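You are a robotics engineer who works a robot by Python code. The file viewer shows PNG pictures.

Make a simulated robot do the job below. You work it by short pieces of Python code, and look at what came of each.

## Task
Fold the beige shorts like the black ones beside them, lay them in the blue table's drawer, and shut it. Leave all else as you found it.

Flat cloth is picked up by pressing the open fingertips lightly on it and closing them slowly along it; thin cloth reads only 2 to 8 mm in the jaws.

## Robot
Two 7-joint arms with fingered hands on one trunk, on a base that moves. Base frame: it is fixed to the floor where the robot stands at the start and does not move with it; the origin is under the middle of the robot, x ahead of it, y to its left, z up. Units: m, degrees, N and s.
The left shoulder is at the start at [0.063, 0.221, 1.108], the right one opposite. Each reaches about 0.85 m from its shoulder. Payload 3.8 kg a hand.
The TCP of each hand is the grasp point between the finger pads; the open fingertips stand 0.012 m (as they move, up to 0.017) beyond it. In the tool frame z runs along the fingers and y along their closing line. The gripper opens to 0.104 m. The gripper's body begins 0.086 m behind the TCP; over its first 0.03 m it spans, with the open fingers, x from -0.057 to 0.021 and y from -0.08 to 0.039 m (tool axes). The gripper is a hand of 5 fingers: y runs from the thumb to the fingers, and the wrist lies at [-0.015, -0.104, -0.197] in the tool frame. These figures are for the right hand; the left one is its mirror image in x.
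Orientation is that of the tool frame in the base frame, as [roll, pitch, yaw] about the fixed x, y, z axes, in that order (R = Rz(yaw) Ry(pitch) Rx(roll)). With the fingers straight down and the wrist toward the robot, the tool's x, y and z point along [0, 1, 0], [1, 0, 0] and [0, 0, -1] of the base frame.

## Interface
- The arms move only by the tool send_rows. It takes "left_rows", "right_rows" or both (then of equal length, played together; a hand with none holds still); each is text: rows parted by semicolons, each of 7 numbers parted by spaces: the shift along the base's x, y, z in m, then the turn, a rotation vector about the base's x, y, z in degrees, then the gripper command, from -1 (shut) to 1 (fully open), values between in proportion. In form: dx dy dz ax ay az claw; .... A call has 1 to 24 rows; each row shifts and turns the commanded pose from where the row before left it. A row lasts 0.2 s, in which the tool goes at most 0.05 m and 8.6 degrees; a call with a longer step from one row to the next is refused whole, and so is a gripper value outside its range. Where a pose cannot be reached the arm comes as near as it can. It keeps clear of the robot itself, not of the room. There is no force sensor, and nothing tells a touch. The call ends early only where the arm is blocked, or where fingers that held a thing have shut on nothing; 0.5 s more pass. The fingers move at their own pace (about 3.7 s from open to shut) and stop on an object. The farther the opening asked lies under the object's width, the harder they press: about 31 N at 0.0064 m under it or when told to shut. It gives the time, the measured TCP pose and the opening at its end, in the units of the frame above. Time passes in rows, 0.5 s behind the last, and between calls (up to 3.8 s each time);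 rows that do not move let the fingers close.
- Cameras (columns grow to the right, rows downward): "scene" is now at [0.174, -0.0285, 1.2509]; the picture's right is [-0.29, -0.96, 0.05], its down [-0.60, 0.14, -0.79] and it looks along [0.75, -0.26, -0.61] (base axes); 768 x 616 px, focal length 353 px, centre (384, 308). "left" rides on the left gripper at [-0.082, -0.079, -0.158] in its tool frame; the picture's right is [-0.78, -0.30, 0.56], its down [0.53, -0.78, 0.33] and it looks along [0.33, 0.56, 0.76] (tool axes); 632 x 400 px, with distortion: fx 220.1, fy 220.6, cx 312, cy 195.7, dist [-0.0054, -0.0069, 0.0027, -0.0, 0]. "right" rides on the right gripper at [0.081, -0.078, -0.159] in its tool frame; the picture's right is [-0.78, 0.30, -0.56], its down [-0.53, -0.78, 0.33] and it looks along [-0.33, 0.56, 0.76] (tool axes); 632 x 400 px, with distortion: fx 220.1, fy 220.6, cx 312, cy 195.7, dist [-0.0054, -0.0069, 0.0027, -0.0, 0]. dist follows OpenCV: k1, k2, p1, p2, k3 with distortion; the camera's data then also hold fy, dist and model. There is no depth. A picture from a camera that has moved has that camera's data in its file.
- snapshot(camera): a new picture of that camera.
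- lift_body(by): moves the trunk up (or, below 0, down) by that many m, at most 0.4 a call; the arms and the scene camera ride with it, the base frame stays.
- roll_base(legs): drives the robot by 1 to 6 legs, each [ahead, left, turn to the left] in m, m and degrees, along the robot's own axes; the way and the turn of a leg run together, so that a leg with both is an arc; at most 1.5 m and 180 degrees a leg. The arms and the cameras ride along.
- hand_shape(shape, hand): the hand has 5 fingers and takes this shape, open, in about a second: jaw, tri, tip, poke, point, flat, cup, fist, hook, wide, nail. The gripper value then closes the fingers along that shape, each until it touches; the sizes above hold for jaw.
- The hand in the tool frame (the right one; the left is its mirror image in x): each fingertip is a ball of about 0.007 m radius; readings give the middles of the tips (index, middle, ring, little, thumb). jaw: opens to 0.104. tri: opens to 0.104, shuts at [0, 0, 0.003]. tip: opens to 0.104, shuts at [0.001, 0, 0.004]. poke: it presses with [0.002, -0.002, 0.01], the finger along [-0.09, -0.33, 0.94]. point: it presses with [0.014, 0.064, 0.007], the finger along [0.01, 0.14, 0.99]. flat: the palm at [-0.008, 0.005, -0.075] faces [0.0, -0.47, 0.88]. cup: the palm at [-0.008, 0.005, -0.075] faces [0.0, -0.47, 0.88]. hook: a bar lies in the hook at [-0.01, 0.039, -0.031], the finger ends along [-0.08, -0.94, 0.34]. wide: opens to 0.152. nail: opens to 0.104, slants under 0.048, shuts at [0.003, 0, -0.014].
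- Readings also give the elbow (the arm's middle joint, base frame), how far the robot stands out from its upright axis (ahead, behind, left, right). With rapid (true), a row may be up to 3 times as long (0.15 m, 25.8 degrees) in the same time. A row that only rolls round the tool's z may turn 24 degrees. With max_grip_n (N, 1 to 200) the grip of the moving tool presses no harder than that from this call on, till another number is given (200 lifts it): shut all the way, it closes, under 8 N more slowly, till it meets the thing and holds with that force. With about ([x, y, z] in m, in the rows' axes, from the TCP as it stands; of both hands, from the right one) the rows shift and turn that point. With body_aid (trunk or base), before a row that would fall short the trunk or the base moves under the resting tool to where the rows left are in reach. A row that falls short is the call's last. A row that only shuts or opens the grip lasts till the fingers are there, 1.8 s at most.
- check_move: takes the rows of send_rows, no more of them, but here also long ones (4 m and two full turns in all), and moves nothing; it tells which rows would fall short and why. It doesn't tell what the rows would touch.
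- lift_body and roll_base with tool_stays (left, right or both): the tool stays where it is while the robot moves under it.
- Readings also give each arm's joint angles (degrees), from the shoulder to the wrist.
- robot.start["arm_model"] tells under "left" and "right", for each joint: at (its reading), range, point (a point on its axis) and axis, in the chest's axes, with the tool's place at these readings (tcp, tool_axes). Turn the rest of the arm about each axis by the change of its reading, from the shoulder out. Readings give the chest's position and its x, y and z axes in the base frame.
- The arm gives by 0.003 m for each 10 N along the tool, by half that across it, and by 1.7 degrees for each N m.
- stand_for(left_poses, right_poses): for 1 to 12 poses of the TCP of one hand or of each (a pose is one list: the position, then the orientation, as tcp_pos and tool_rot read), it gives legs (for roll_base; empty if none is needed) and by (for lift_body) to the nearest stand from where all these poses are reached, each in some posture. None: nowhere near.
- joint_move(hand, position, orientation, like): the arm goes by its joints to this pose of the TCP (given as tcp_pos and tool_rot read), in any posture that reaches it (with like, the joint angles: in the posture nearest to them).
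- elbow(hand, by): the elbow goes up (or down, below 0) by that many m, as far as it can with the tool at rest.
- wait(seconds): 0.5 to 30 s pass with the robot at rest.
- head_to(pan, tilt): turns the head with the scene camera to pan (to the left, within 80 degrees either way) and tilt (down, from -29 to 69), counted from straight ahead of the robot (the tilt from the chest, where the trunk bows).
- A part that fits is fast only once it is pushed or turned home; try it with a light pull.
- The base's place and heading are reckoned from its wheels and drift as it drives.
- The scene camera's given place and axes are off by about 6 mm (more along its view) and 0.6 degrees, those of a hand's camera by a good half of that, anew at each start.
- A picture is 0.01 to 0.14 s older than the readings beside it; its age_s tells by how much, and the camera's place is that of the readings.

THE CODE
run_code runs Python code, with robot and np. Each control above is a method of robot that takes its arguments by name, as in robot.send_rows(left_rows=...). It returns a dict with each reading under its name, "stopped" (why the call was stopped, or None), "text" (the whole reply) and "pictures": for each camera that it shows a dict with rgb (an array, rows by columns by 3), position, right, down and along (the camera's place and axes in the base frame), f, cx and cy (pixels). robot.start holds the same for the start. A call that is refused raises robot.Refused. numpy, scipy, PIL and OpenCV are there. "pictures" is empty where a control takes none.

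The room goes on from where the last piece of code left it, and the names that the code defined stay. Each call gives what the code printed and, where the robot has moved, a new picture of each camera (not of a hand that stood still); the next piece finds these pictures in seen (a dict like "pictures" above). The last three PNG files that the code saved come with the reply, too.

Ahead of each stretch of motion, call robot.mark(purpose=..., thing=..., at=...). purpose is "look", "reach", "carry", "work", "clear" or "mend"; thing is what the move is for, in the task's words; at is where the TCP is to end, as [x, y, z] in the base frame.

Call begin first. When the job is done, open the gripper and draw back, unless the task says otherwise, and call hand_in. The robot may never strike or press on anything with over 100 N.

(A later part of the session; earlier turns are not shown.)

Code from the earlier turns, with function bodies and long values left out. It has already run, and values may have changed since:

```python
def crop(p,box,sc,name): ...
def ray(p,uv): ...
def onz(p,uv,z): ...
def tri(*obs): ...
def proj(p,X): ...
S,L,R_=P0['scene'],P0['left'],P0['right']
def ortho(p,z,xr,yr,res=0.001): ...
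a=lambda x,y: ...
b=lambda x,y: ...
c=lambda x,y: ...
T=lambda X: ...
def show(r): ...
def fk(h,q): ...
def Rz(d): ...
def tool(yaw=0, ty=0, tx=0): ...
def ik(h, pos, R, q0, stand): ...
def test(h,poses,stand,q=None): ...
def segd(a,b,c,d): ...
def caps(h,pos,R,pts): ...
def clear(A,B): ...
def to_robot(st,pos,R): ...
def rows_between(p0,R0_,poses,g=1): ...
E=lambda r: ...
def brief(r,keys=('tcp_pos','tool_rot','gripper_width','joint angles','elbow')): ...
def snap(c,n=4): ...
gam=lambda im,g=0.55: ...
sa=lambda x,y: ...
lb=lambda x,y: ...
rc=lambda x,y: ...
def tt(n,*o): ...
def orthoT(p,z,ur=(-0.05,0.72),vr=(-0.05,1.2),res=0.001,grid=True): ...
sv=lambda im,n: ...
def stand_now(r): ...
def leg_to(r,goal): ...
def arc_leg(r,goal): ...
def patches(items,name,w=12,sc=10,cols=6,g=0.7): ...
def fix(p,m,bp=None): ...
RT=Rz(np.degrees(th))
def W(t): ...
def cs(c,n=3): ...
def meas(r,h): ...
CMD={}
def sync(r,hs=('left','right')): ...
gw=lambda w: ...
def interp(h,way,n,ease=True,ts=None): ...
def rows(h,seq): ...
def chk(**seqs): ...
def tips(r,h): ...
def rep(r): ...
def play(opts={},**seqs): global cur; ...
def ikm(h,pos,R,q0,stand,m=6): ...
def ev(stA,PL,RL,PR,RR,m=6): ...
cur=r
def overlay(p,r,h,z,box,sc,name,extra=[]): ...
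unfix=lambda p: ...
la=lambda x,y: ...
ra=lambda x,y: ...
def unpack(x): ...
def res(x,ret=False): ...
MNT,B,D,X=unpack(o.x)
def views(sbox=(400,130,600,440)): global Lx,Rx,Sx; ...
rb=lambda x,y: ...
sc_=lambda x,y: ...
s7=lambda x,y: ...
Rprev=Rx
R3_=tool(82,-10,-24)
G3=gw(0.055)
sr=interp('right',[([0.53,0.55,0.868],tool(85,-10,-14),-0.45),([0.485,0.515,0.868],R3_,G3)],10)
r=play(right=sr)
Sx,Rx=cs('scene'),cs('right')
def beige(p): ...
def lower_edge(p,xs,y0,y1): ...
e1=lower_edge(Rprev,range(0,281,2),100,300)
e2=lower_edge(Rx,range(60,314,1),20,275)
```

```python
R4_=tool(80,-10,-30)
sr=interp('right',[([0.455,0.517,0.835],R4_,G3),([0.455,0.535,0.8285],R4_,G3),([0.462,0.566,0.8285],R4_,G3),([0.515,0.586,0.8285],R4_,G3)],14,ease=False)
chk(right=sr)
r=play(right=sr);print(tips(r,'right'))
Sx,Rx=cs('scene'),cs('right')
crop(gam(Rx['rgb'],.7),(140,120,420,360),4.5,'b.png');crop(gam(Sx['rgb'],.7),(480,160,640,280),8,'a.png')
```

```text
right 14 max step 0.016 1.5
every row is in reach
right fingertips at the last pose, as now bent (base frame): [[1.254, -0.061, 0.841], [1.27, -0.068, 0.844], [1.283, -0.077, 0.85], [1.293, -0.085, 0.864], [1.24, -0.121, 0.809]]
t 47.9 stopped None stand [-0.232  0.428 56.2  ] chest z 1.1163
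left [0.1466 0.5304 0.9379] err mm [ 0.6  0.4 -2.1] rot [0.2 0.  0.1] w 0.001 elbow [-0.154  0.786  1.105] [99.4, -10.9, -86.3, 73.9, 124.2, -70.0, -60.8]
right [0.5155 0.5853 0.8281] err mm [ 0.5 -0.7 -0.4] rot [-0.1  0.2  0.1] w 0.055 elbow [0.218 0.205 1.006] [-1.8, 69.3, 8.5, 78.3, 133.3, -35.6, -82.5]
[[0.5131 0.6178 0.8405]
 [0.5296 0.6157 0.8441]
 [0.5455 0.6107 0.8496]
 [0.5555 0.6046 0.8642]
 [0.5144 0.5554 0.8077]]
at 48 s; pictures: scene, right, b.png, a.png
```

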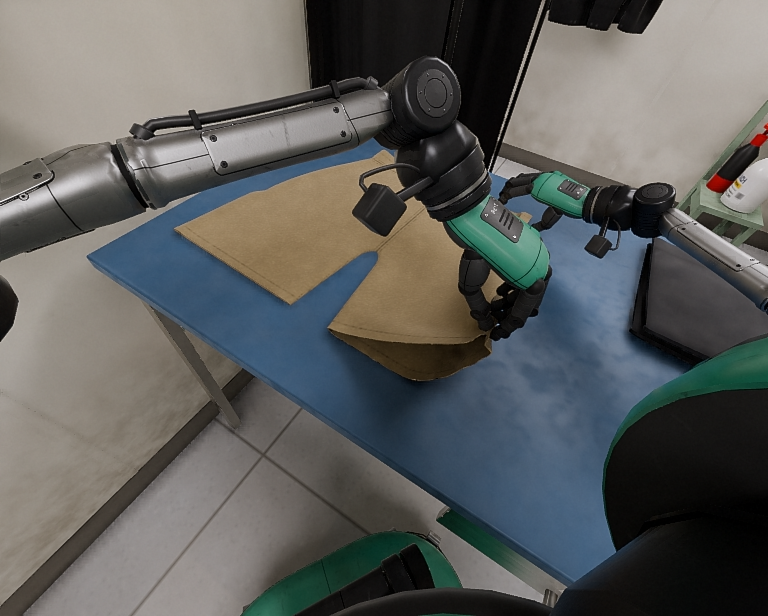

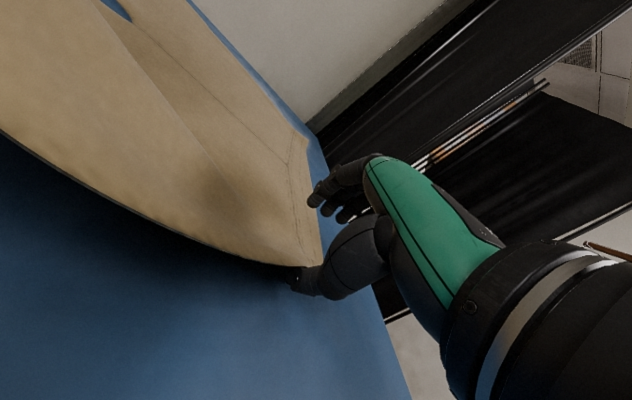

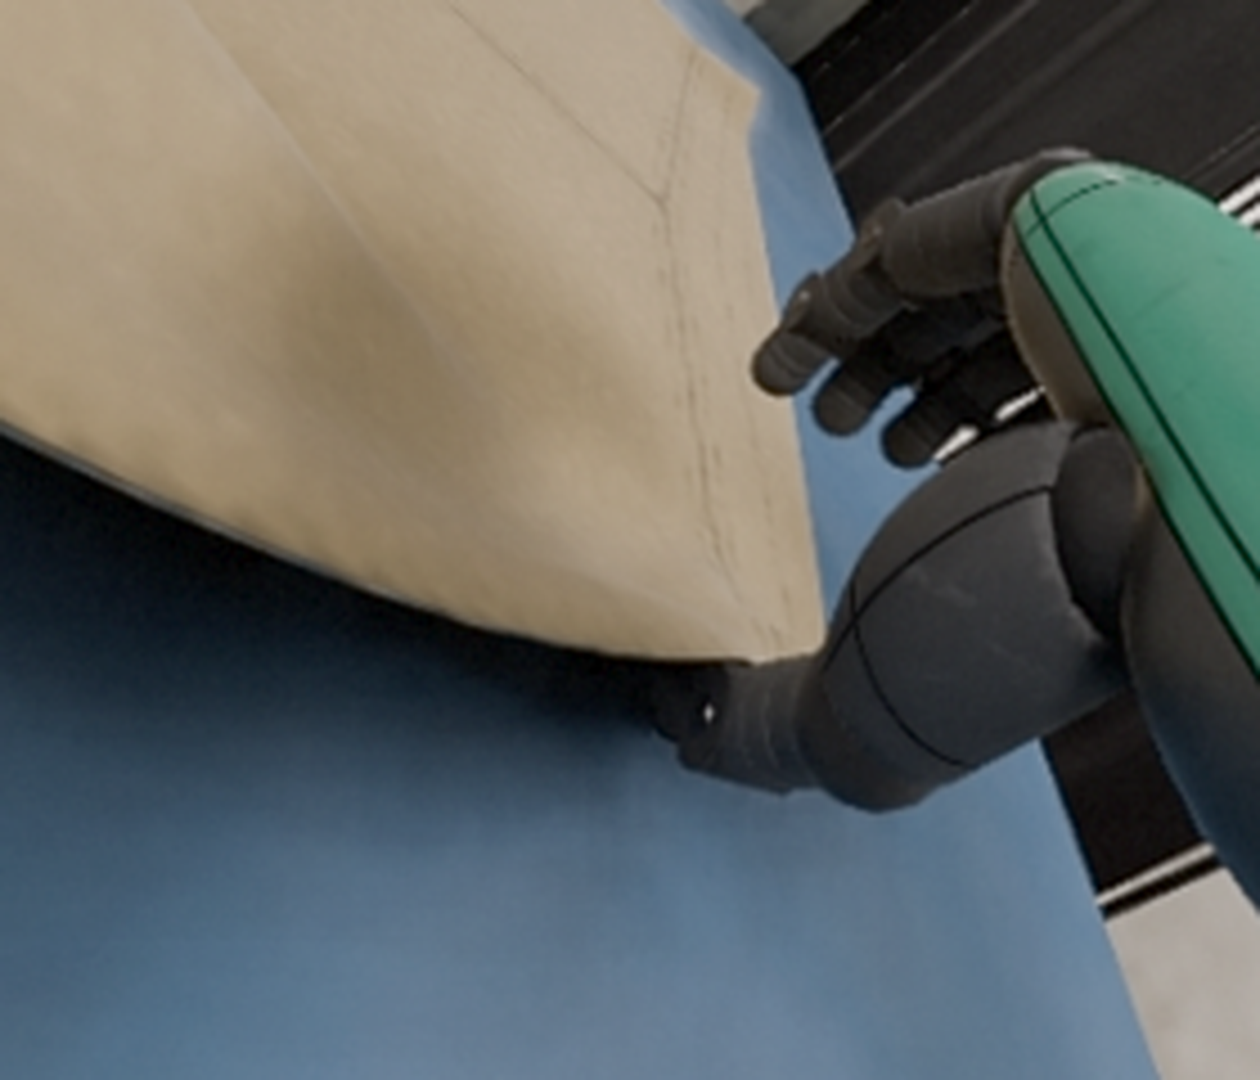

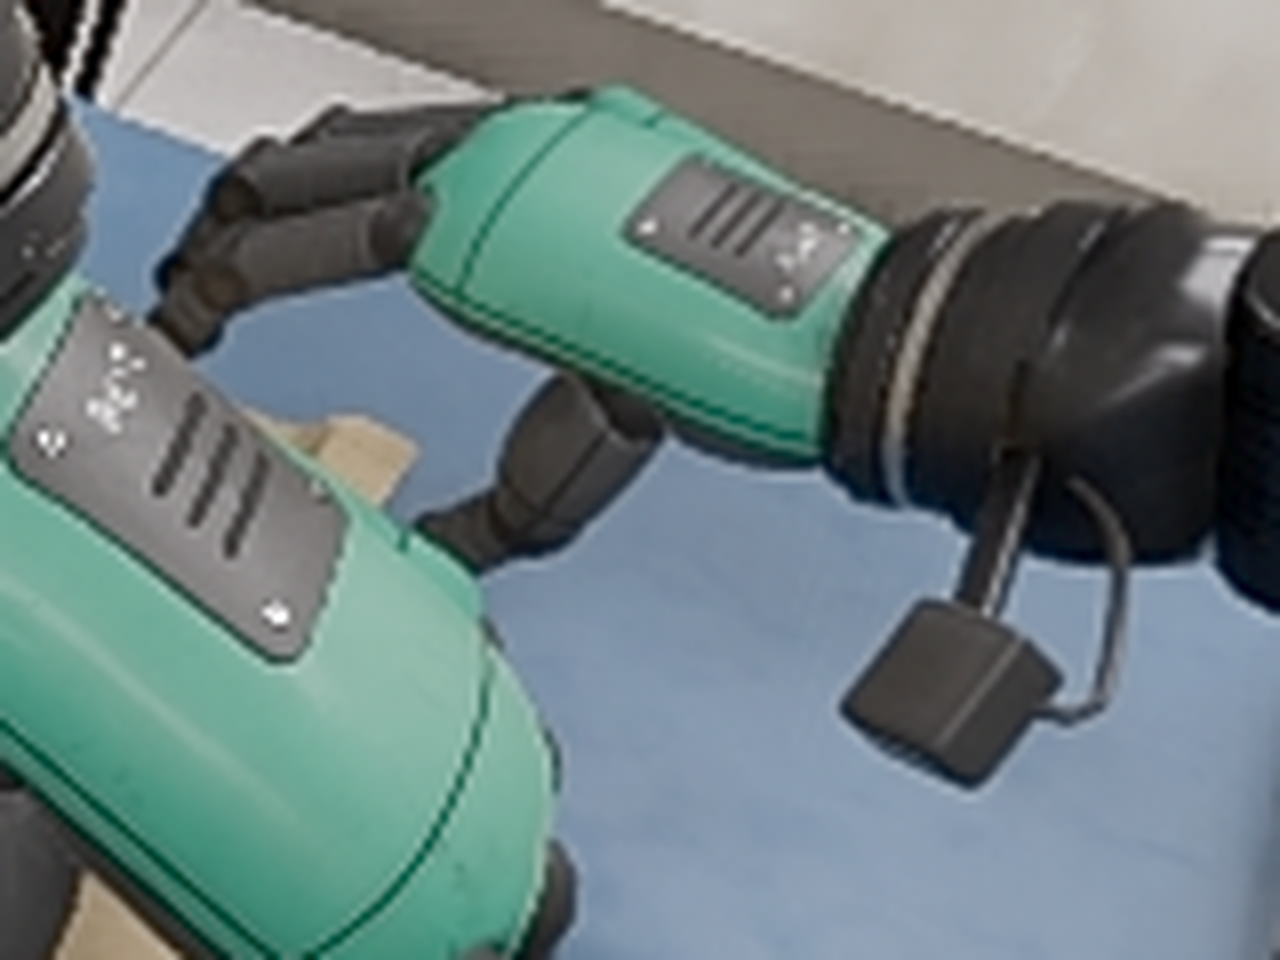

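```python
sr=interp('right',[([0.52,0.587,0.827],R4_,gw(0.025)),([0.52,0.580,0.825],R4_,-1)],12,ease=False)+[(np.array([0.52,0.580,0.825]),R4_,-1)]
r=play(opts=dict(max_grip_n=14),right=sr);print(r['right_fingertips'])
Sx,Rx=cs('scene'),cs('right')
crop(gam(Rx['rgb'],.7),(140,120,420,360),4.5,'b.png');crop(gam(Sx['rgb'],.7),(480,160,640,280),8,'a.png')
```

```text
t 52.4 stopped None stand [-0.232  0.428 56.2  ] chest z 1.1163
left [0.1466 0.5304 0.9379] err mm [ 0.6  0.4 -2.1] rot [0.2 0.  0.1] w 0.001 elbow [-0.154  0.786  1.105] [99.4, -10.9, -86.3, 73.9, 124.2, -70.0, -60.8]
right [0.5205 0.5805 0.8241] err mm [ 0.5  0.5 -0.9] rot [-0.1  0.2  0.1] w 0.0 elbow [0.217 0.207 1.002] [-0.3, 68.3, 7.9, 76.4, 133.1, -37.1, -83.6]
[[0.0067, 0.0051, 0.0054], [-0.0109, 0.0051, 0.0047], [-0.0278, -0.0001, 0.0], [-0.0428, 0.0021, -0.0125], [-0.0004, -0.0082, 0.0042]]
at 53 s; pictures: scene, right, b.png, a.png
```

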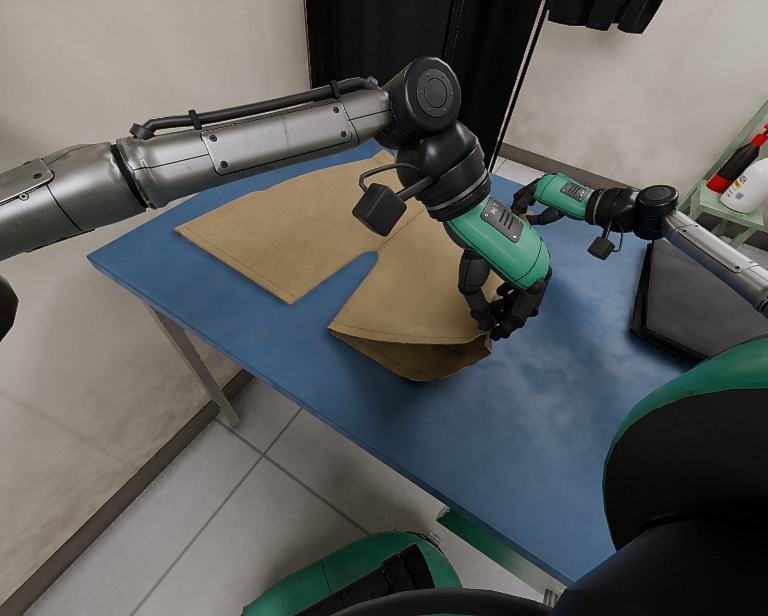

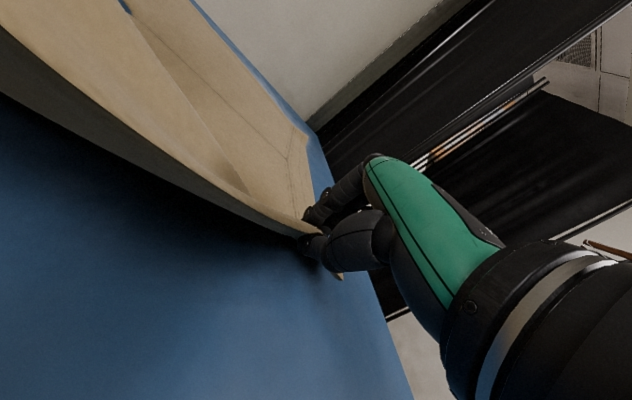

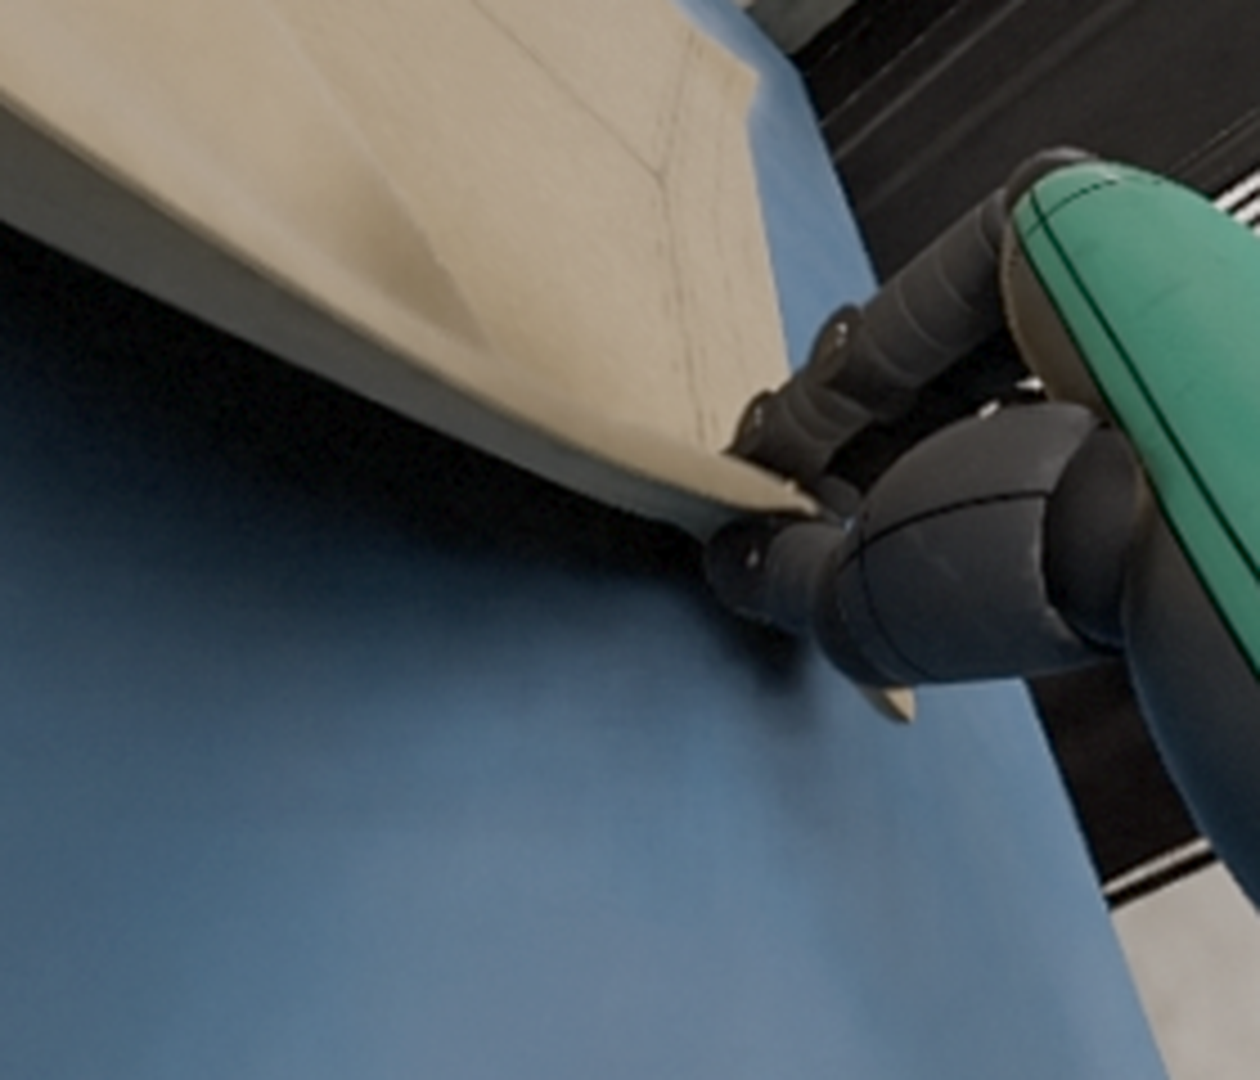

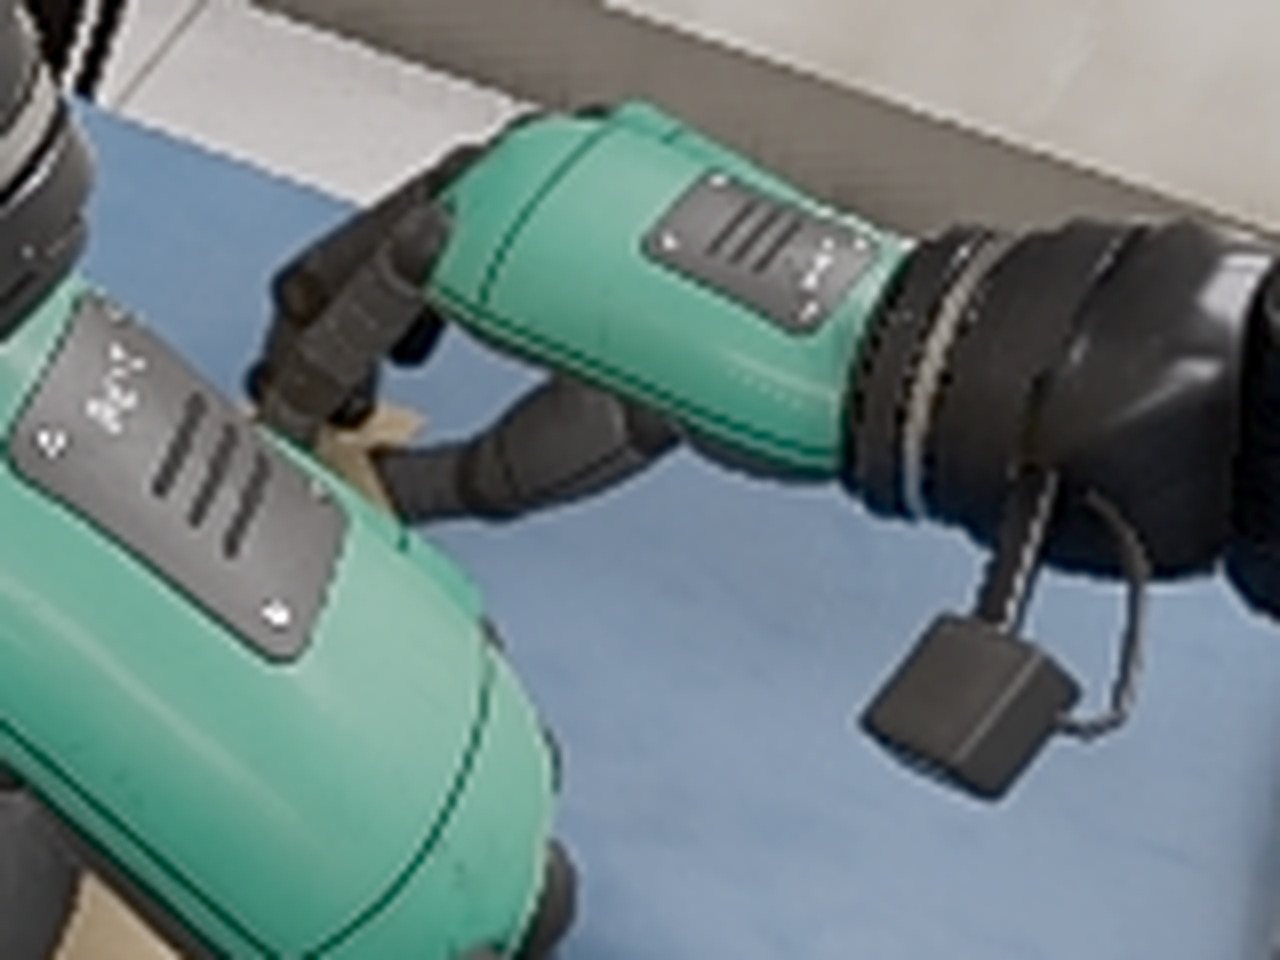

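```python
sl=interp('left',[([0.143,0.505,0.90],tool(-84,0,-3),-1)],5)
sr=interp('right',[([0.523,0.575,0.86],tool(80,-10,-26),-1)],5)
chk(left=sl,right=sr)
robot.mark(purpose="carry",thing="beige shorts",at=W([0.0,0.345,0.90]).round(3).tolist())
r=play(left=sl,right=sr)
def roll(du,dv,dh=0,**kw):
    global cur
    st=stand_now(cur);lg=arc_leg(cur,(st[0]+du,st[1]+dv,st[2]+dh))
    old={h:meas(cur,h) for h in CMD}
    r=robot.roll_base(legs=[lg],**kw);cur=r;s2=stand_now(r)
    if not kw.get('tool_stays'):
        B=Rz(s2[2]-st[2])
        for h in CMD: CMD[h]=(B@(CMD[h][0]-[st[0],st[1],0])+[s2[0],s2[1],0],B@CMD[h][1],CMD[h][2])
    rep(r);return r
if r['stopped'] is None: r=roll(-0.10,-0.08)
Sx=cs('scene');sv(orthoT(Sx,0.807),'a.png')
```

```text
left 5 max step 0.012 0.8
right 5 max step 0.009 1.0
every row is in reach
left fingertips at the last pose, as now bent (base frame): [[0.86, -0.084, 0.894], [0.88, -0.081, 0.897], [0.895, -0.081, 0.897], [0.909, -0.084, 0.91], [0.866, -0.074, 0.898]]
right fingertips at the last pose, as now bent (base frame): [[1.252, -0.098, 0.857], [1.266, -0.106, 0.86], [1.278, -0.118, 0.865], [1.289, -0.126, 0.879], [1.253, -0.112, 0.853]]
t 54.6 stopped None stand [-0.232  0.428 56.2  ] chest z 1.1163
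left [0.1433 0.5054 0.898 ] err mm [ 0.3  0.4 -2. ] rot [-0.2 -0.1 -0. ] w 0.001 elbow [-0.146  0.776  1.092] [97.1, -13.4, -90.1, 75.7, 119.7, -65.7, -58.3]
right [0.5236 0.5756 0.8595] err mm [ 0.6  0.6 -0.5] rot [-0.   0.   0.3] w 0.0 elbow [0.227 0.199 1.038] [-7.2, 75.8, 13.5, 79.8, 131.2, -36.5, -74.7]
t 56.5 stopped None stand [-0.33   0.345 56.   ] chest z 1.1162
left [0.0437 0.4265 0.8976] err mm [-2.   5.7 -2.4] rot [-0.2 -0.1  0.3] w 0.001 elbow [-0.246  0.696  1.092] [97.1, -13.4, -90.1, 75.6, 119.7, -65.8, -58.4]
right [0.4236 0.496  0.8586] err mm [-2.4  6.5 -1.4] rot [-0.1  0.   0.5] w 0.0 elbow [0.126 0.12  1.038] [-7.2, 75.7, 13.5, 79.8, 131.2, -36.5, -74.7]
at 57 s; pictures: scene, right, left, a.png
```

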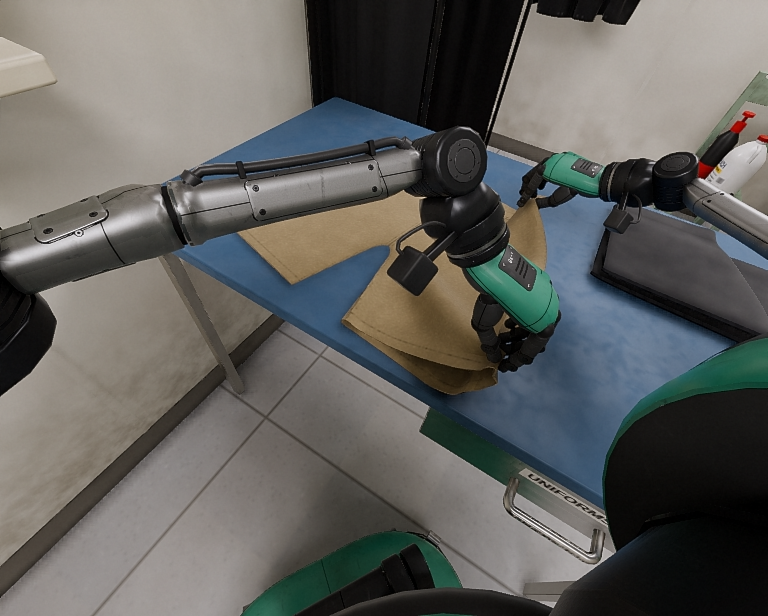

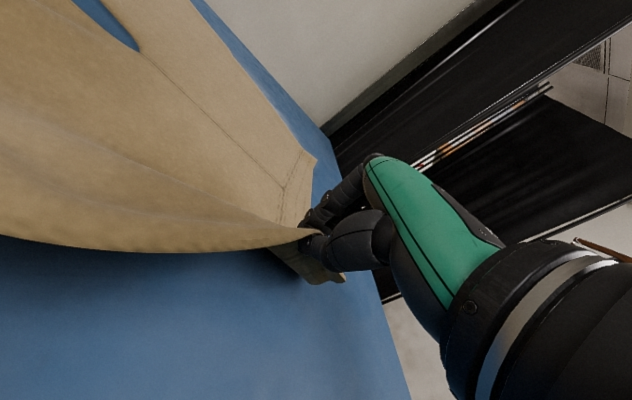

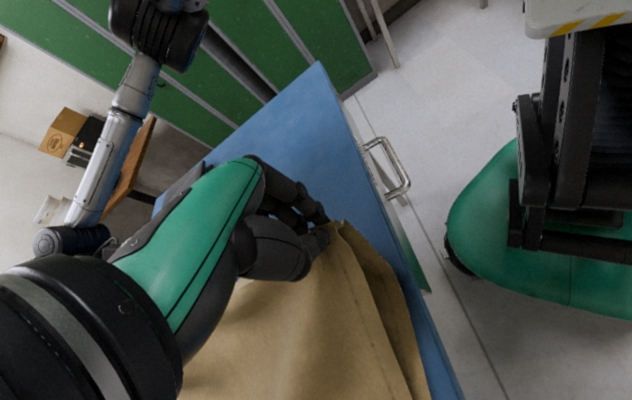

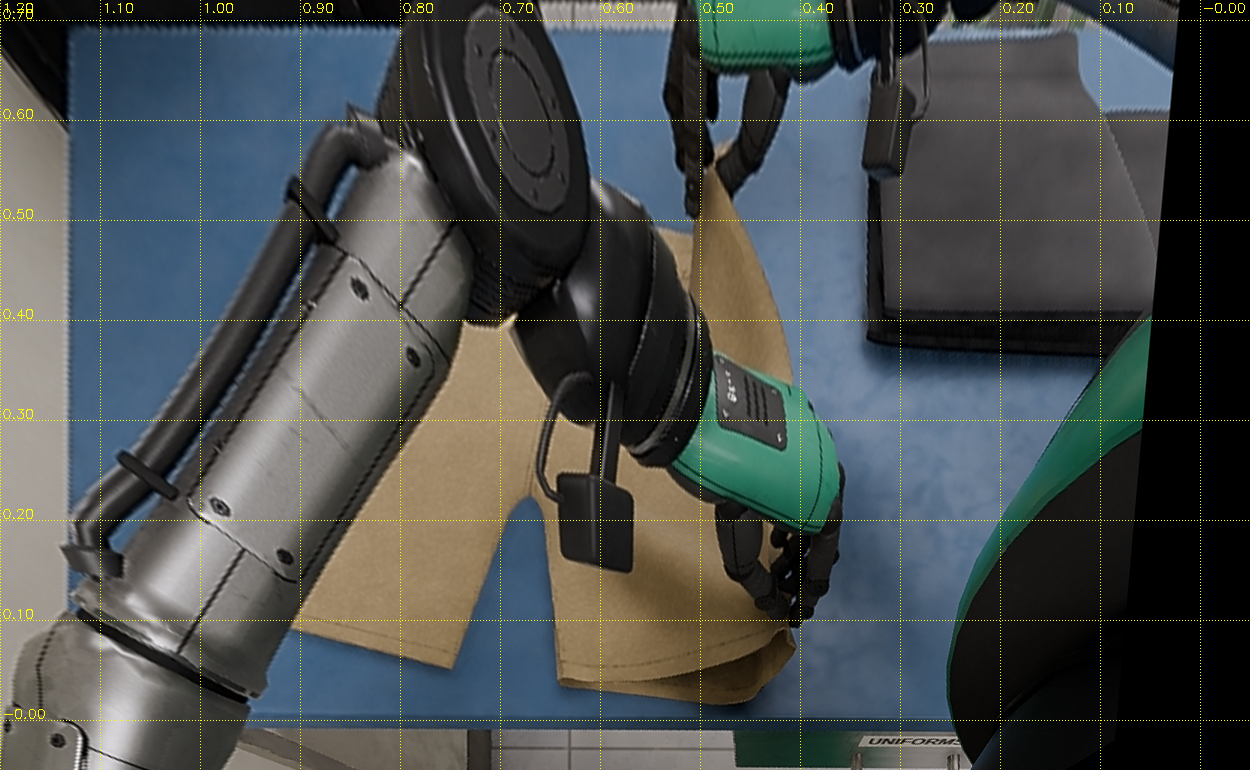

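```python
sync(cur)
CMD['left']=(CMD['left'][0]+[0,0,0.002],CMD['left'][1],-1);CMD['right']=(CMD['right'][0]+[0,0,0.001],CMD['right'][1],-1)
r=roll(-0.015,-0.095)
Sx,Lx,Rx=cs('scene'),cs('left'),cs('right');sv(orthoT(Sx,0.807),'a.png');sv(orthoT(Rx,0.807),'b.png')
```

```text
t 58.4 stopped None stand [-0.344  0.25  56.3  ] chest z 1.1163
left [0.0301 0.3311 0.8978] err mm [ 0.7 -1.9 -1.8] rot [-0.  -0.  -0.3] w 0.001 elbow [-0.259  0.6    1.092] [97.1, -13.4, -90.1, 75.6, 119.7, -65.8, -58.4]
right [0.4099 0.4011 0.8591] err mm [ 1.  -3.3 -0.5] rot [ 0.   0.  -0.3] w 0.0 elbow [0.113 0.025 1.038] [-7.2, 75.7, 13.5, 79.8, 131.2, -36.5, -74.7]
at 58 s; pictures: scene, right, left, a.png, b.png
```

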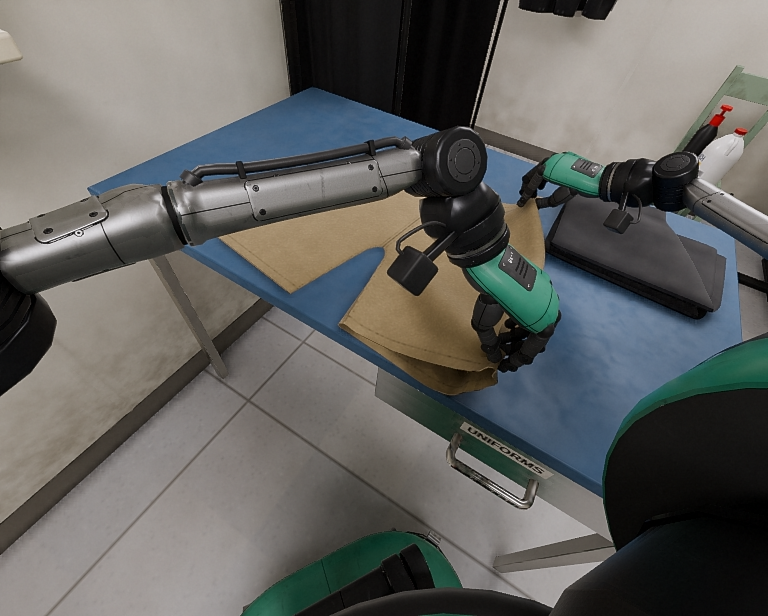

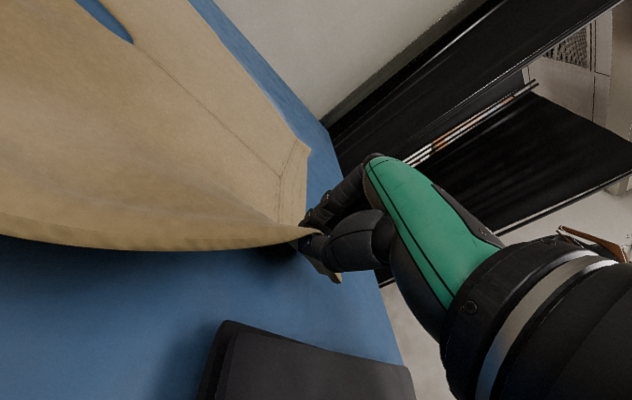

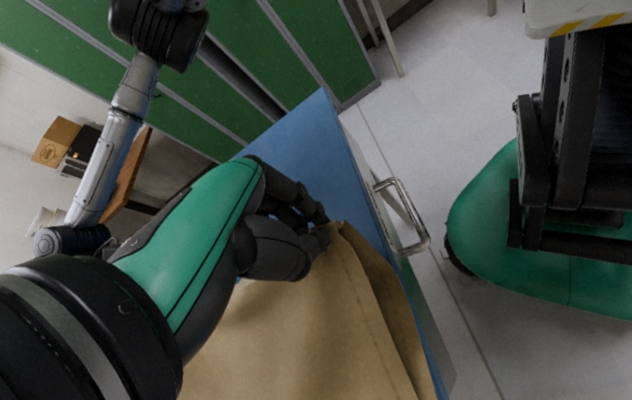

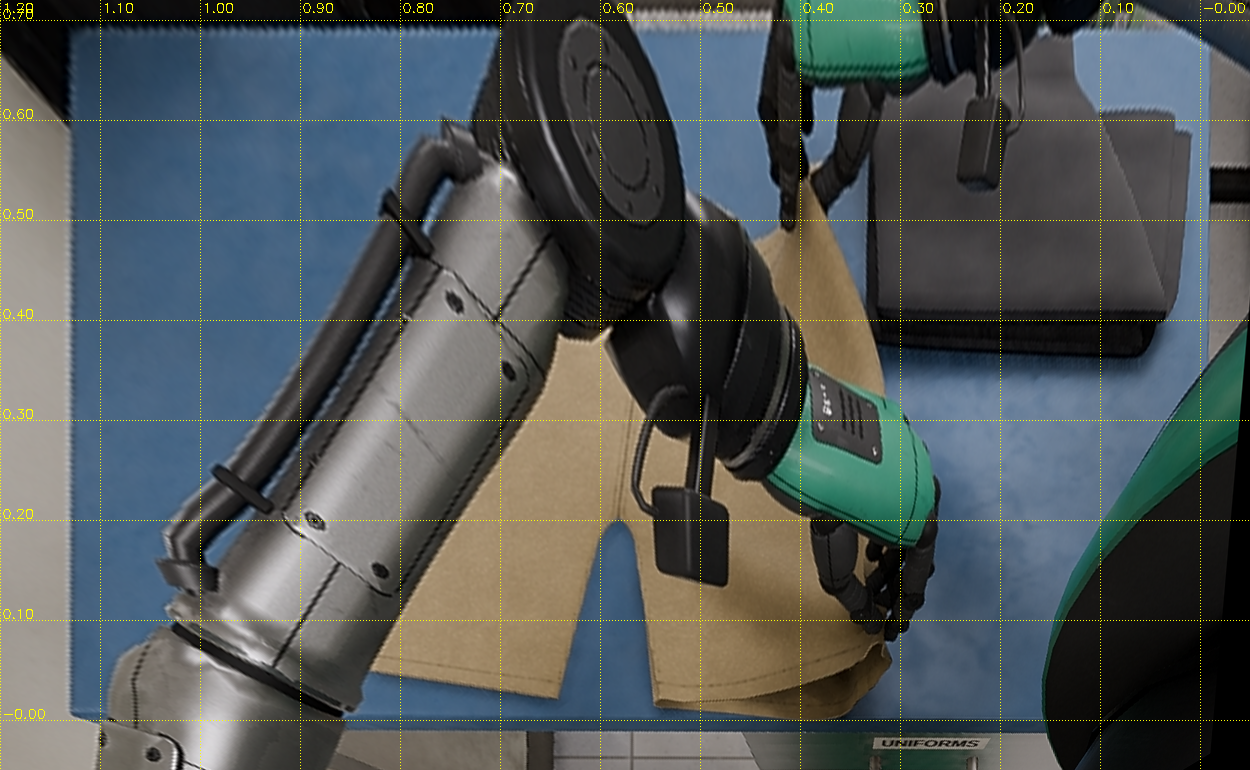

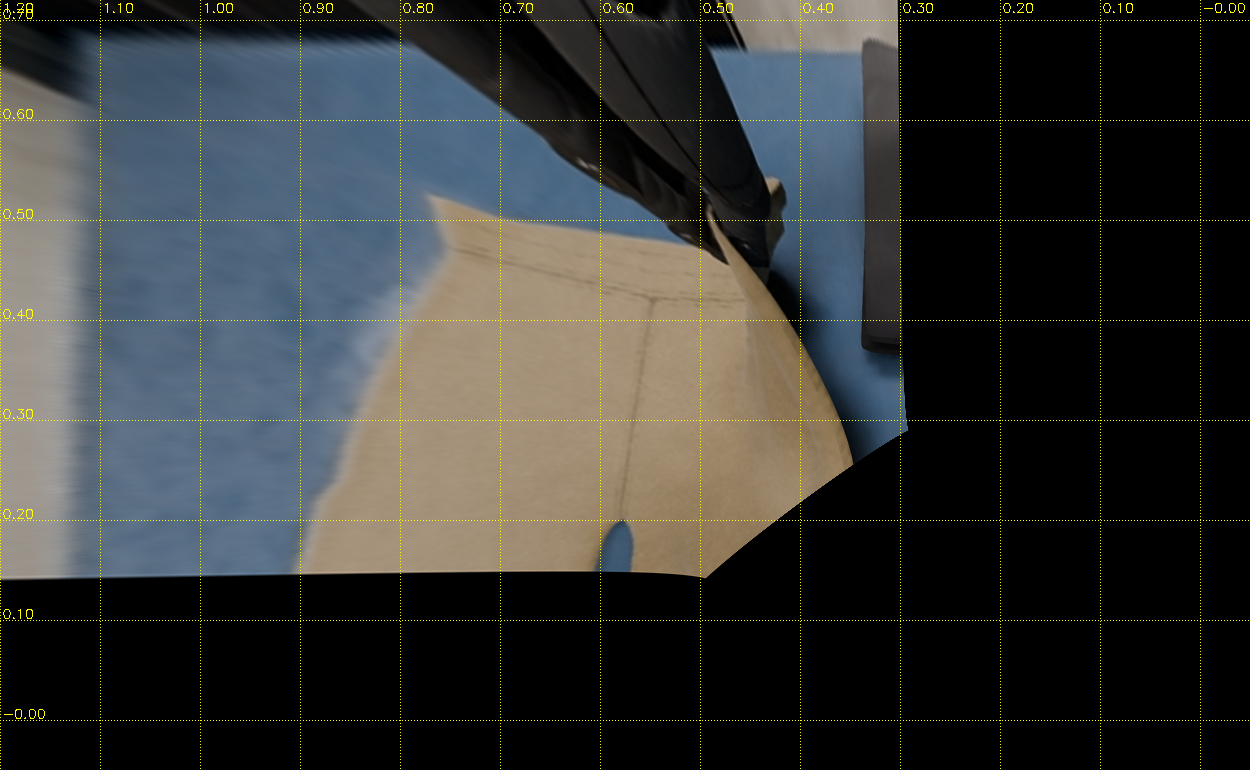

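```python
cr=T(onz(Sx,(381.5,246.5),0.807));print(cr)
C0=np.array([0.20,0.581]);ang=-8.0
def CW(a_,b_,h): 
    p=Rz(ang)@[a_,b_,0];return np.array([C0[0]+p[0],C0[1]+p[1],0.803+h])
def CI(p): return (Rz(-ang)@[p[0]-C0[0],p[1]-C0[1],0])+[0,0,p[2]-0.803]
print(CI(CMD['left'][0]),CI(CMD['right'][0]))
sl=interp('left',[(CW(-0.135,-0.21,0.18),tool(-87,0,-6),-1),(CW(-0.135,-0.125,0.24),tool(-90,0,-10),-1)],10)
sr=interp('right',[(CW(0.234,-0.14,0.10),tool(78,-10,-16),-1),(CW(0.234,-0.11,0.135),tool(76,-10,-4),-1)],10)
chk(left=sl,right=sr)
qr=np.array(cur['right_joint angles']);ql=np.array(cur['left_joint angles'])
for stA in [(-0.26,0.53,50),(-0.25,0.55,46),(-0.25,0.52,45)]:
    ev(stA,CW(-0.135,0.085,0.24),tool(-90,0,-10),CW(0.234,0.10,0.135),tool(76,-10,-4),4)
    ev(stA,CW(-0.16,0.285,0.03),tool(-92,5,-30),CW(0.235,0.185,0.03),tool(76,-10,30),4)
print(tool(-90,10,0)[:,2])
```

```text
[0.2018 0.5833 0.807 ]
[-0.1345 -0.2694  0.0966] [ 0.2314 -0.1458  0.0566]
left 10 max step 0.026 1.3
right 10 max step 0.011 3.0
every row is in reach
left fingertips at the last pose, as now bent (base frame): [[0.76, -0.091, 1.039], [0.78, -0.089, 1.041], [0.795, -0.09, 1.041], [0.81, -0.094, 1.054], [0.767, -0.08, 1.042]]
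right fingertips at the last pose, as now bent (base frame): [[1.114, -0.206, 0.933], [1.127, -0.215, 0.936], [1.139, -0.226, 0.943], [1.151, -0.232, 0.958], [1.113, -0.221, 0.934]]
(-0.26, 0.53, 50) R 0.000 [  1. 112.  -5.  96. 125. -33. -35.] [0.19 0.3  1.21] | L 0.000 [104.   5. -75.  83. 132. -81. -59.] [-0.2   0.94  1.13] [0.09 0.82 1.22] cl 0.18 knee [-0.058  0.569]
(-0.26, 0.53, 50) R 0.000 [-61. 143.  36.  54. 122. -57. -21.] [0.23 0.52 1.16] | L 0.000 [  83.    0.  -78.   26.  133. -107. -116.] [-0.19  0.92  1.02] [0.09 1.07 0.95] cl 0.24 knee [-0.058  0.569]
(-0.25, 0.55, 46) R 0.000 [ 35.  74. -10.  97.  84. -65. -25.] [0.2  0.29 1.04] | L 0.000 [104.  11. -75.  91. 131. -77. -54.] [-0.18  0.98  1.13] [0.09 0.82 1.22] cl 0.18 knee [-0.045  0.575]
(-0.25, 0.55, 46) R 0.002 [-62. 143.  43.  58. 115. -58. -19.] [0.23 0.5  1.16] | L 0.000 [  79.   17.  -77.   52.  135.  -97. -107.] [-0.22  0.98  1.01] [0.09 1.07 0.95] cl 0.24 knee [-0.045  0.575]
(-0.25, 0.52, 45) R 0.000 [ 46.  64. -16.  94.  75. -70. -23.] [0.21 0.3  1.01] | L 0.000 [103.  15. -75.  91. 132. -80. -57.] [-0.19  0.96  1.13] [0.09 0.82 1.22] cl 0.18 knee [-0.045  0.541]
(-0.25, 0.52, 45) R 0.021 [-62. 143.  46.  61. 111. -57. -14.] [0.23 0.47 1.16] | L 0.000 [  80.   16.  -77.   45.  135. -102. -111.] [-0.21  0.95  1.01] [0.09 1.07 0.95] cl 0.24 knee [-0.045  0.541]
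[ 0.1736  0.     -0.9848]
at 58 s; pictures: scene
```

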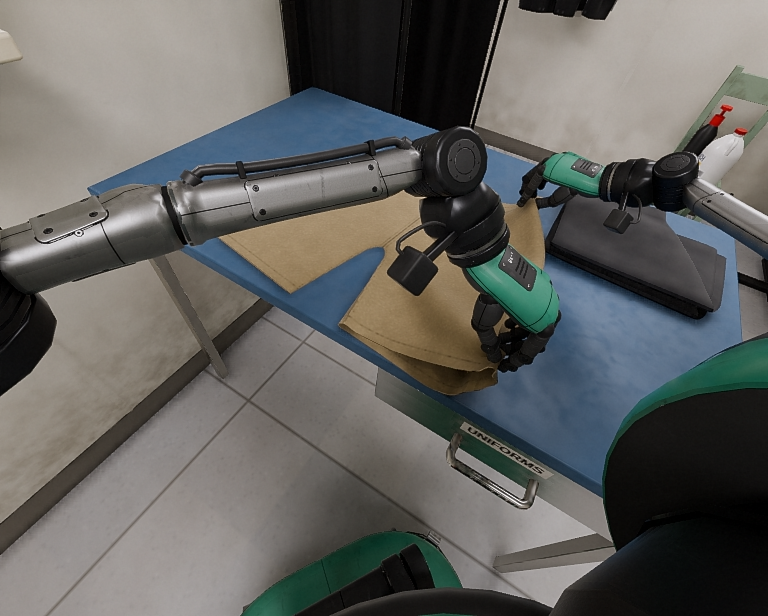

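```python
robot.mark(purpose="work",thing="beige shorts",at=W(CW(-0.16,0.285,0.03)).round(3).tolist())
r=play(left=sl,right=sr)
ok=r['stopped'] is None
Sa,La,Ra=cs('scene',1),cs('left',1),cs('right',1)
print(beige(La)[200:300,300:400].mean(),beige(Ra)[150:260,200:300].mean())
if ok:
    d=Rz(ang)@[0,0.21,0];r=roll(d[0],d[1])
    print(CI(meas(r,'left')[0]),CI(meas(r,'right')[0]))
```

```text
t 61.5 stopped None stand [-0.344  0.25  56.3  ] chest z 1.116
left [0.0498 0.4737 1.0415] err mm [ 0.9 -2.3 -1.5] rot [-0.1  0.  -0.2] w 0.001 elbow [-0.257  0.592  1.155] [109.2, -14.6, -80.5, 42.8, 137.7, -96.1, -80.6]
right [0.4166 0.4358 0.9377] err mm [ 0.2 -3.7 -0.3] rot [ 0.1 -0.4 -0.2] w 0.0 elbow [0.145 0.088 1.175] [-23.7, 107.5, 22.1, 78.6, 120.5, -39.4, -35.5]
0.5844 0.7213636363636363
t 64.2 stopped None stand [-0.312  0.455 56.   ] chest z 1.116
left [0.0815 0.68   1.0408] err mm [-0.5  0.9 -2.2] rot [-0.1  0.  -0. ] w 0.001 elbow [-0.227  0.799  1.155] [109.2, -14.6, -80.5, 42.8, 137.7, -96.1, -80.6]
right [0.4484 0.6413 0.9375] err mm [-0.9  0.6 -0.5] rot [-0.  -0.4  0.1] w 0.0 elbow [0.175 0.294 1.175] [-23.7, 107.5, 22.2, 78.5, 120.5, -39.5, -35.5]
[-0.1311  0.0815  0.2378] [0.2376 0.0943 0.1345]
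at 64 s; pictures: scene, right, left
```

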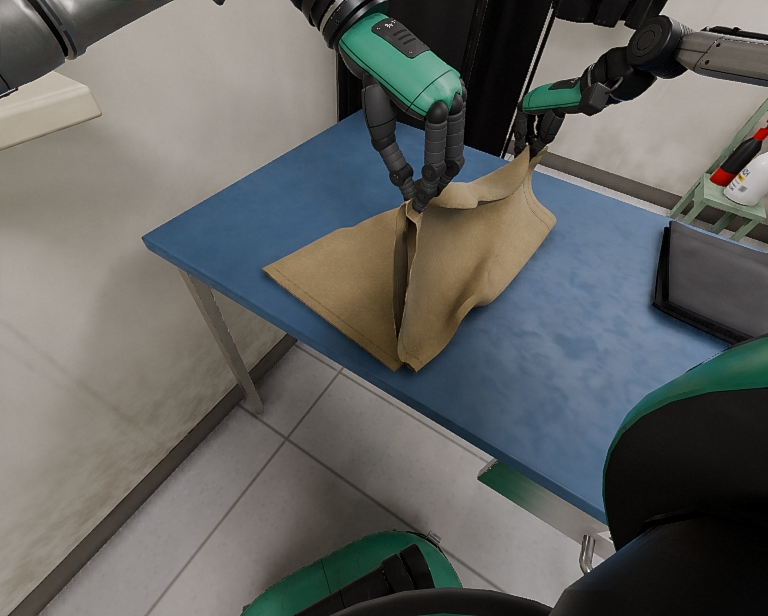

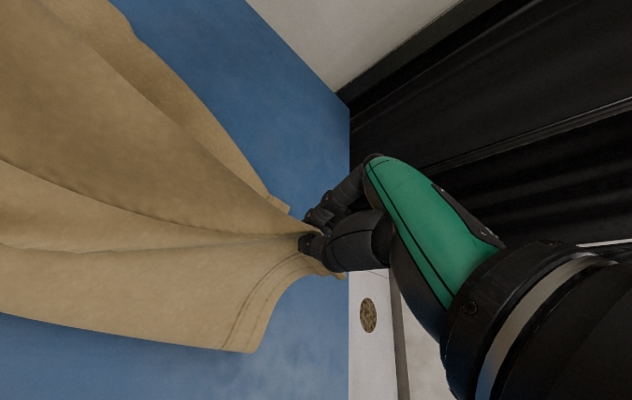

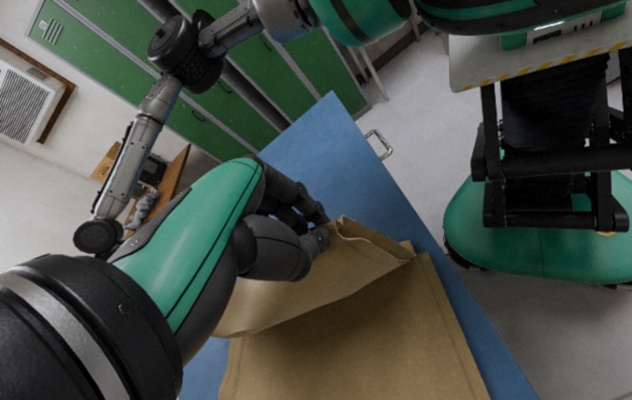

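```python
Sprev=Sx
Sx,Lx,Rx=cs('scene'),cs('left'),cs('right')
crop(gam(Sx['rgb'],.9),(0,40,160,180),6,'a.png');crop(gam(L['rgb'],.8),(0,180,130,290),7,'b.png')
Lf=fix(L,MNT['L'])
tt('shelf low',(Sx,(102,115)),(Sprev,(21,57)))
tt('shelf low',(Sx,(102,115)),(Lf,(78,214)))
tt('shelf low',(Sx,(102,115)),(Lf,(91,214)))
tt('shelf up',(Sx,(87,85)),(Sprev,(8,33)))
for v_ in(1.05,1.1,1.2):
    for uv in((102,115),(87,85),(0,150),(52,72)):
        o,d=ray(Sx,uv);ot=T(o);dt=RT.T@d;print(v_,uv,ot+dt*(v_-ot[1])/dt[1])
sv(orthoT(Sx,0.807),'c.png')
```

```text
shelf low [-0.0171  0.9964  1.0542] [0.0004, 0.0004]
shelf low [-0.0487  0.9176  1.0878] [0.0016, 0.0016]
shelf low [-0.0204  0.9837  1.06  ] [0.0017, 0.0017]
shelf up [-0.0061  1.0225  1.0721] [0.0011, 0.0011]
1.05 (102, 115) [0.0061 1.05   1.0318]
1.05 (87, 85) [0.0065 1.05   1.0629]
1.05 (0, 150) [-0.0982  1.05    1.0317]
1.05 (52, 72) [-0.0187  1.05    1.081 ]
1.1 (102, 115) [0.0274 1.1    1.0108]
1.1 (87, 85) [0.0278 1.1    1.045 ]
1.1 (0, 150) [-0.0876  1.1     1.0106]
1.1 (52, 72) [0.0001 1.1    1.065 ]
1.2 (102, 115) [0.0699 1.2    0.9687]
1.2 (87, 85) [0.0704 1.2    1.0093]
1.2 (0, 150) [-0.0664  1.2     0.9685]
1.2 (52, 72) [0.0376 1.2    1.033 ]
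at 65 s; pictures: a.png, b.png, c.png
```

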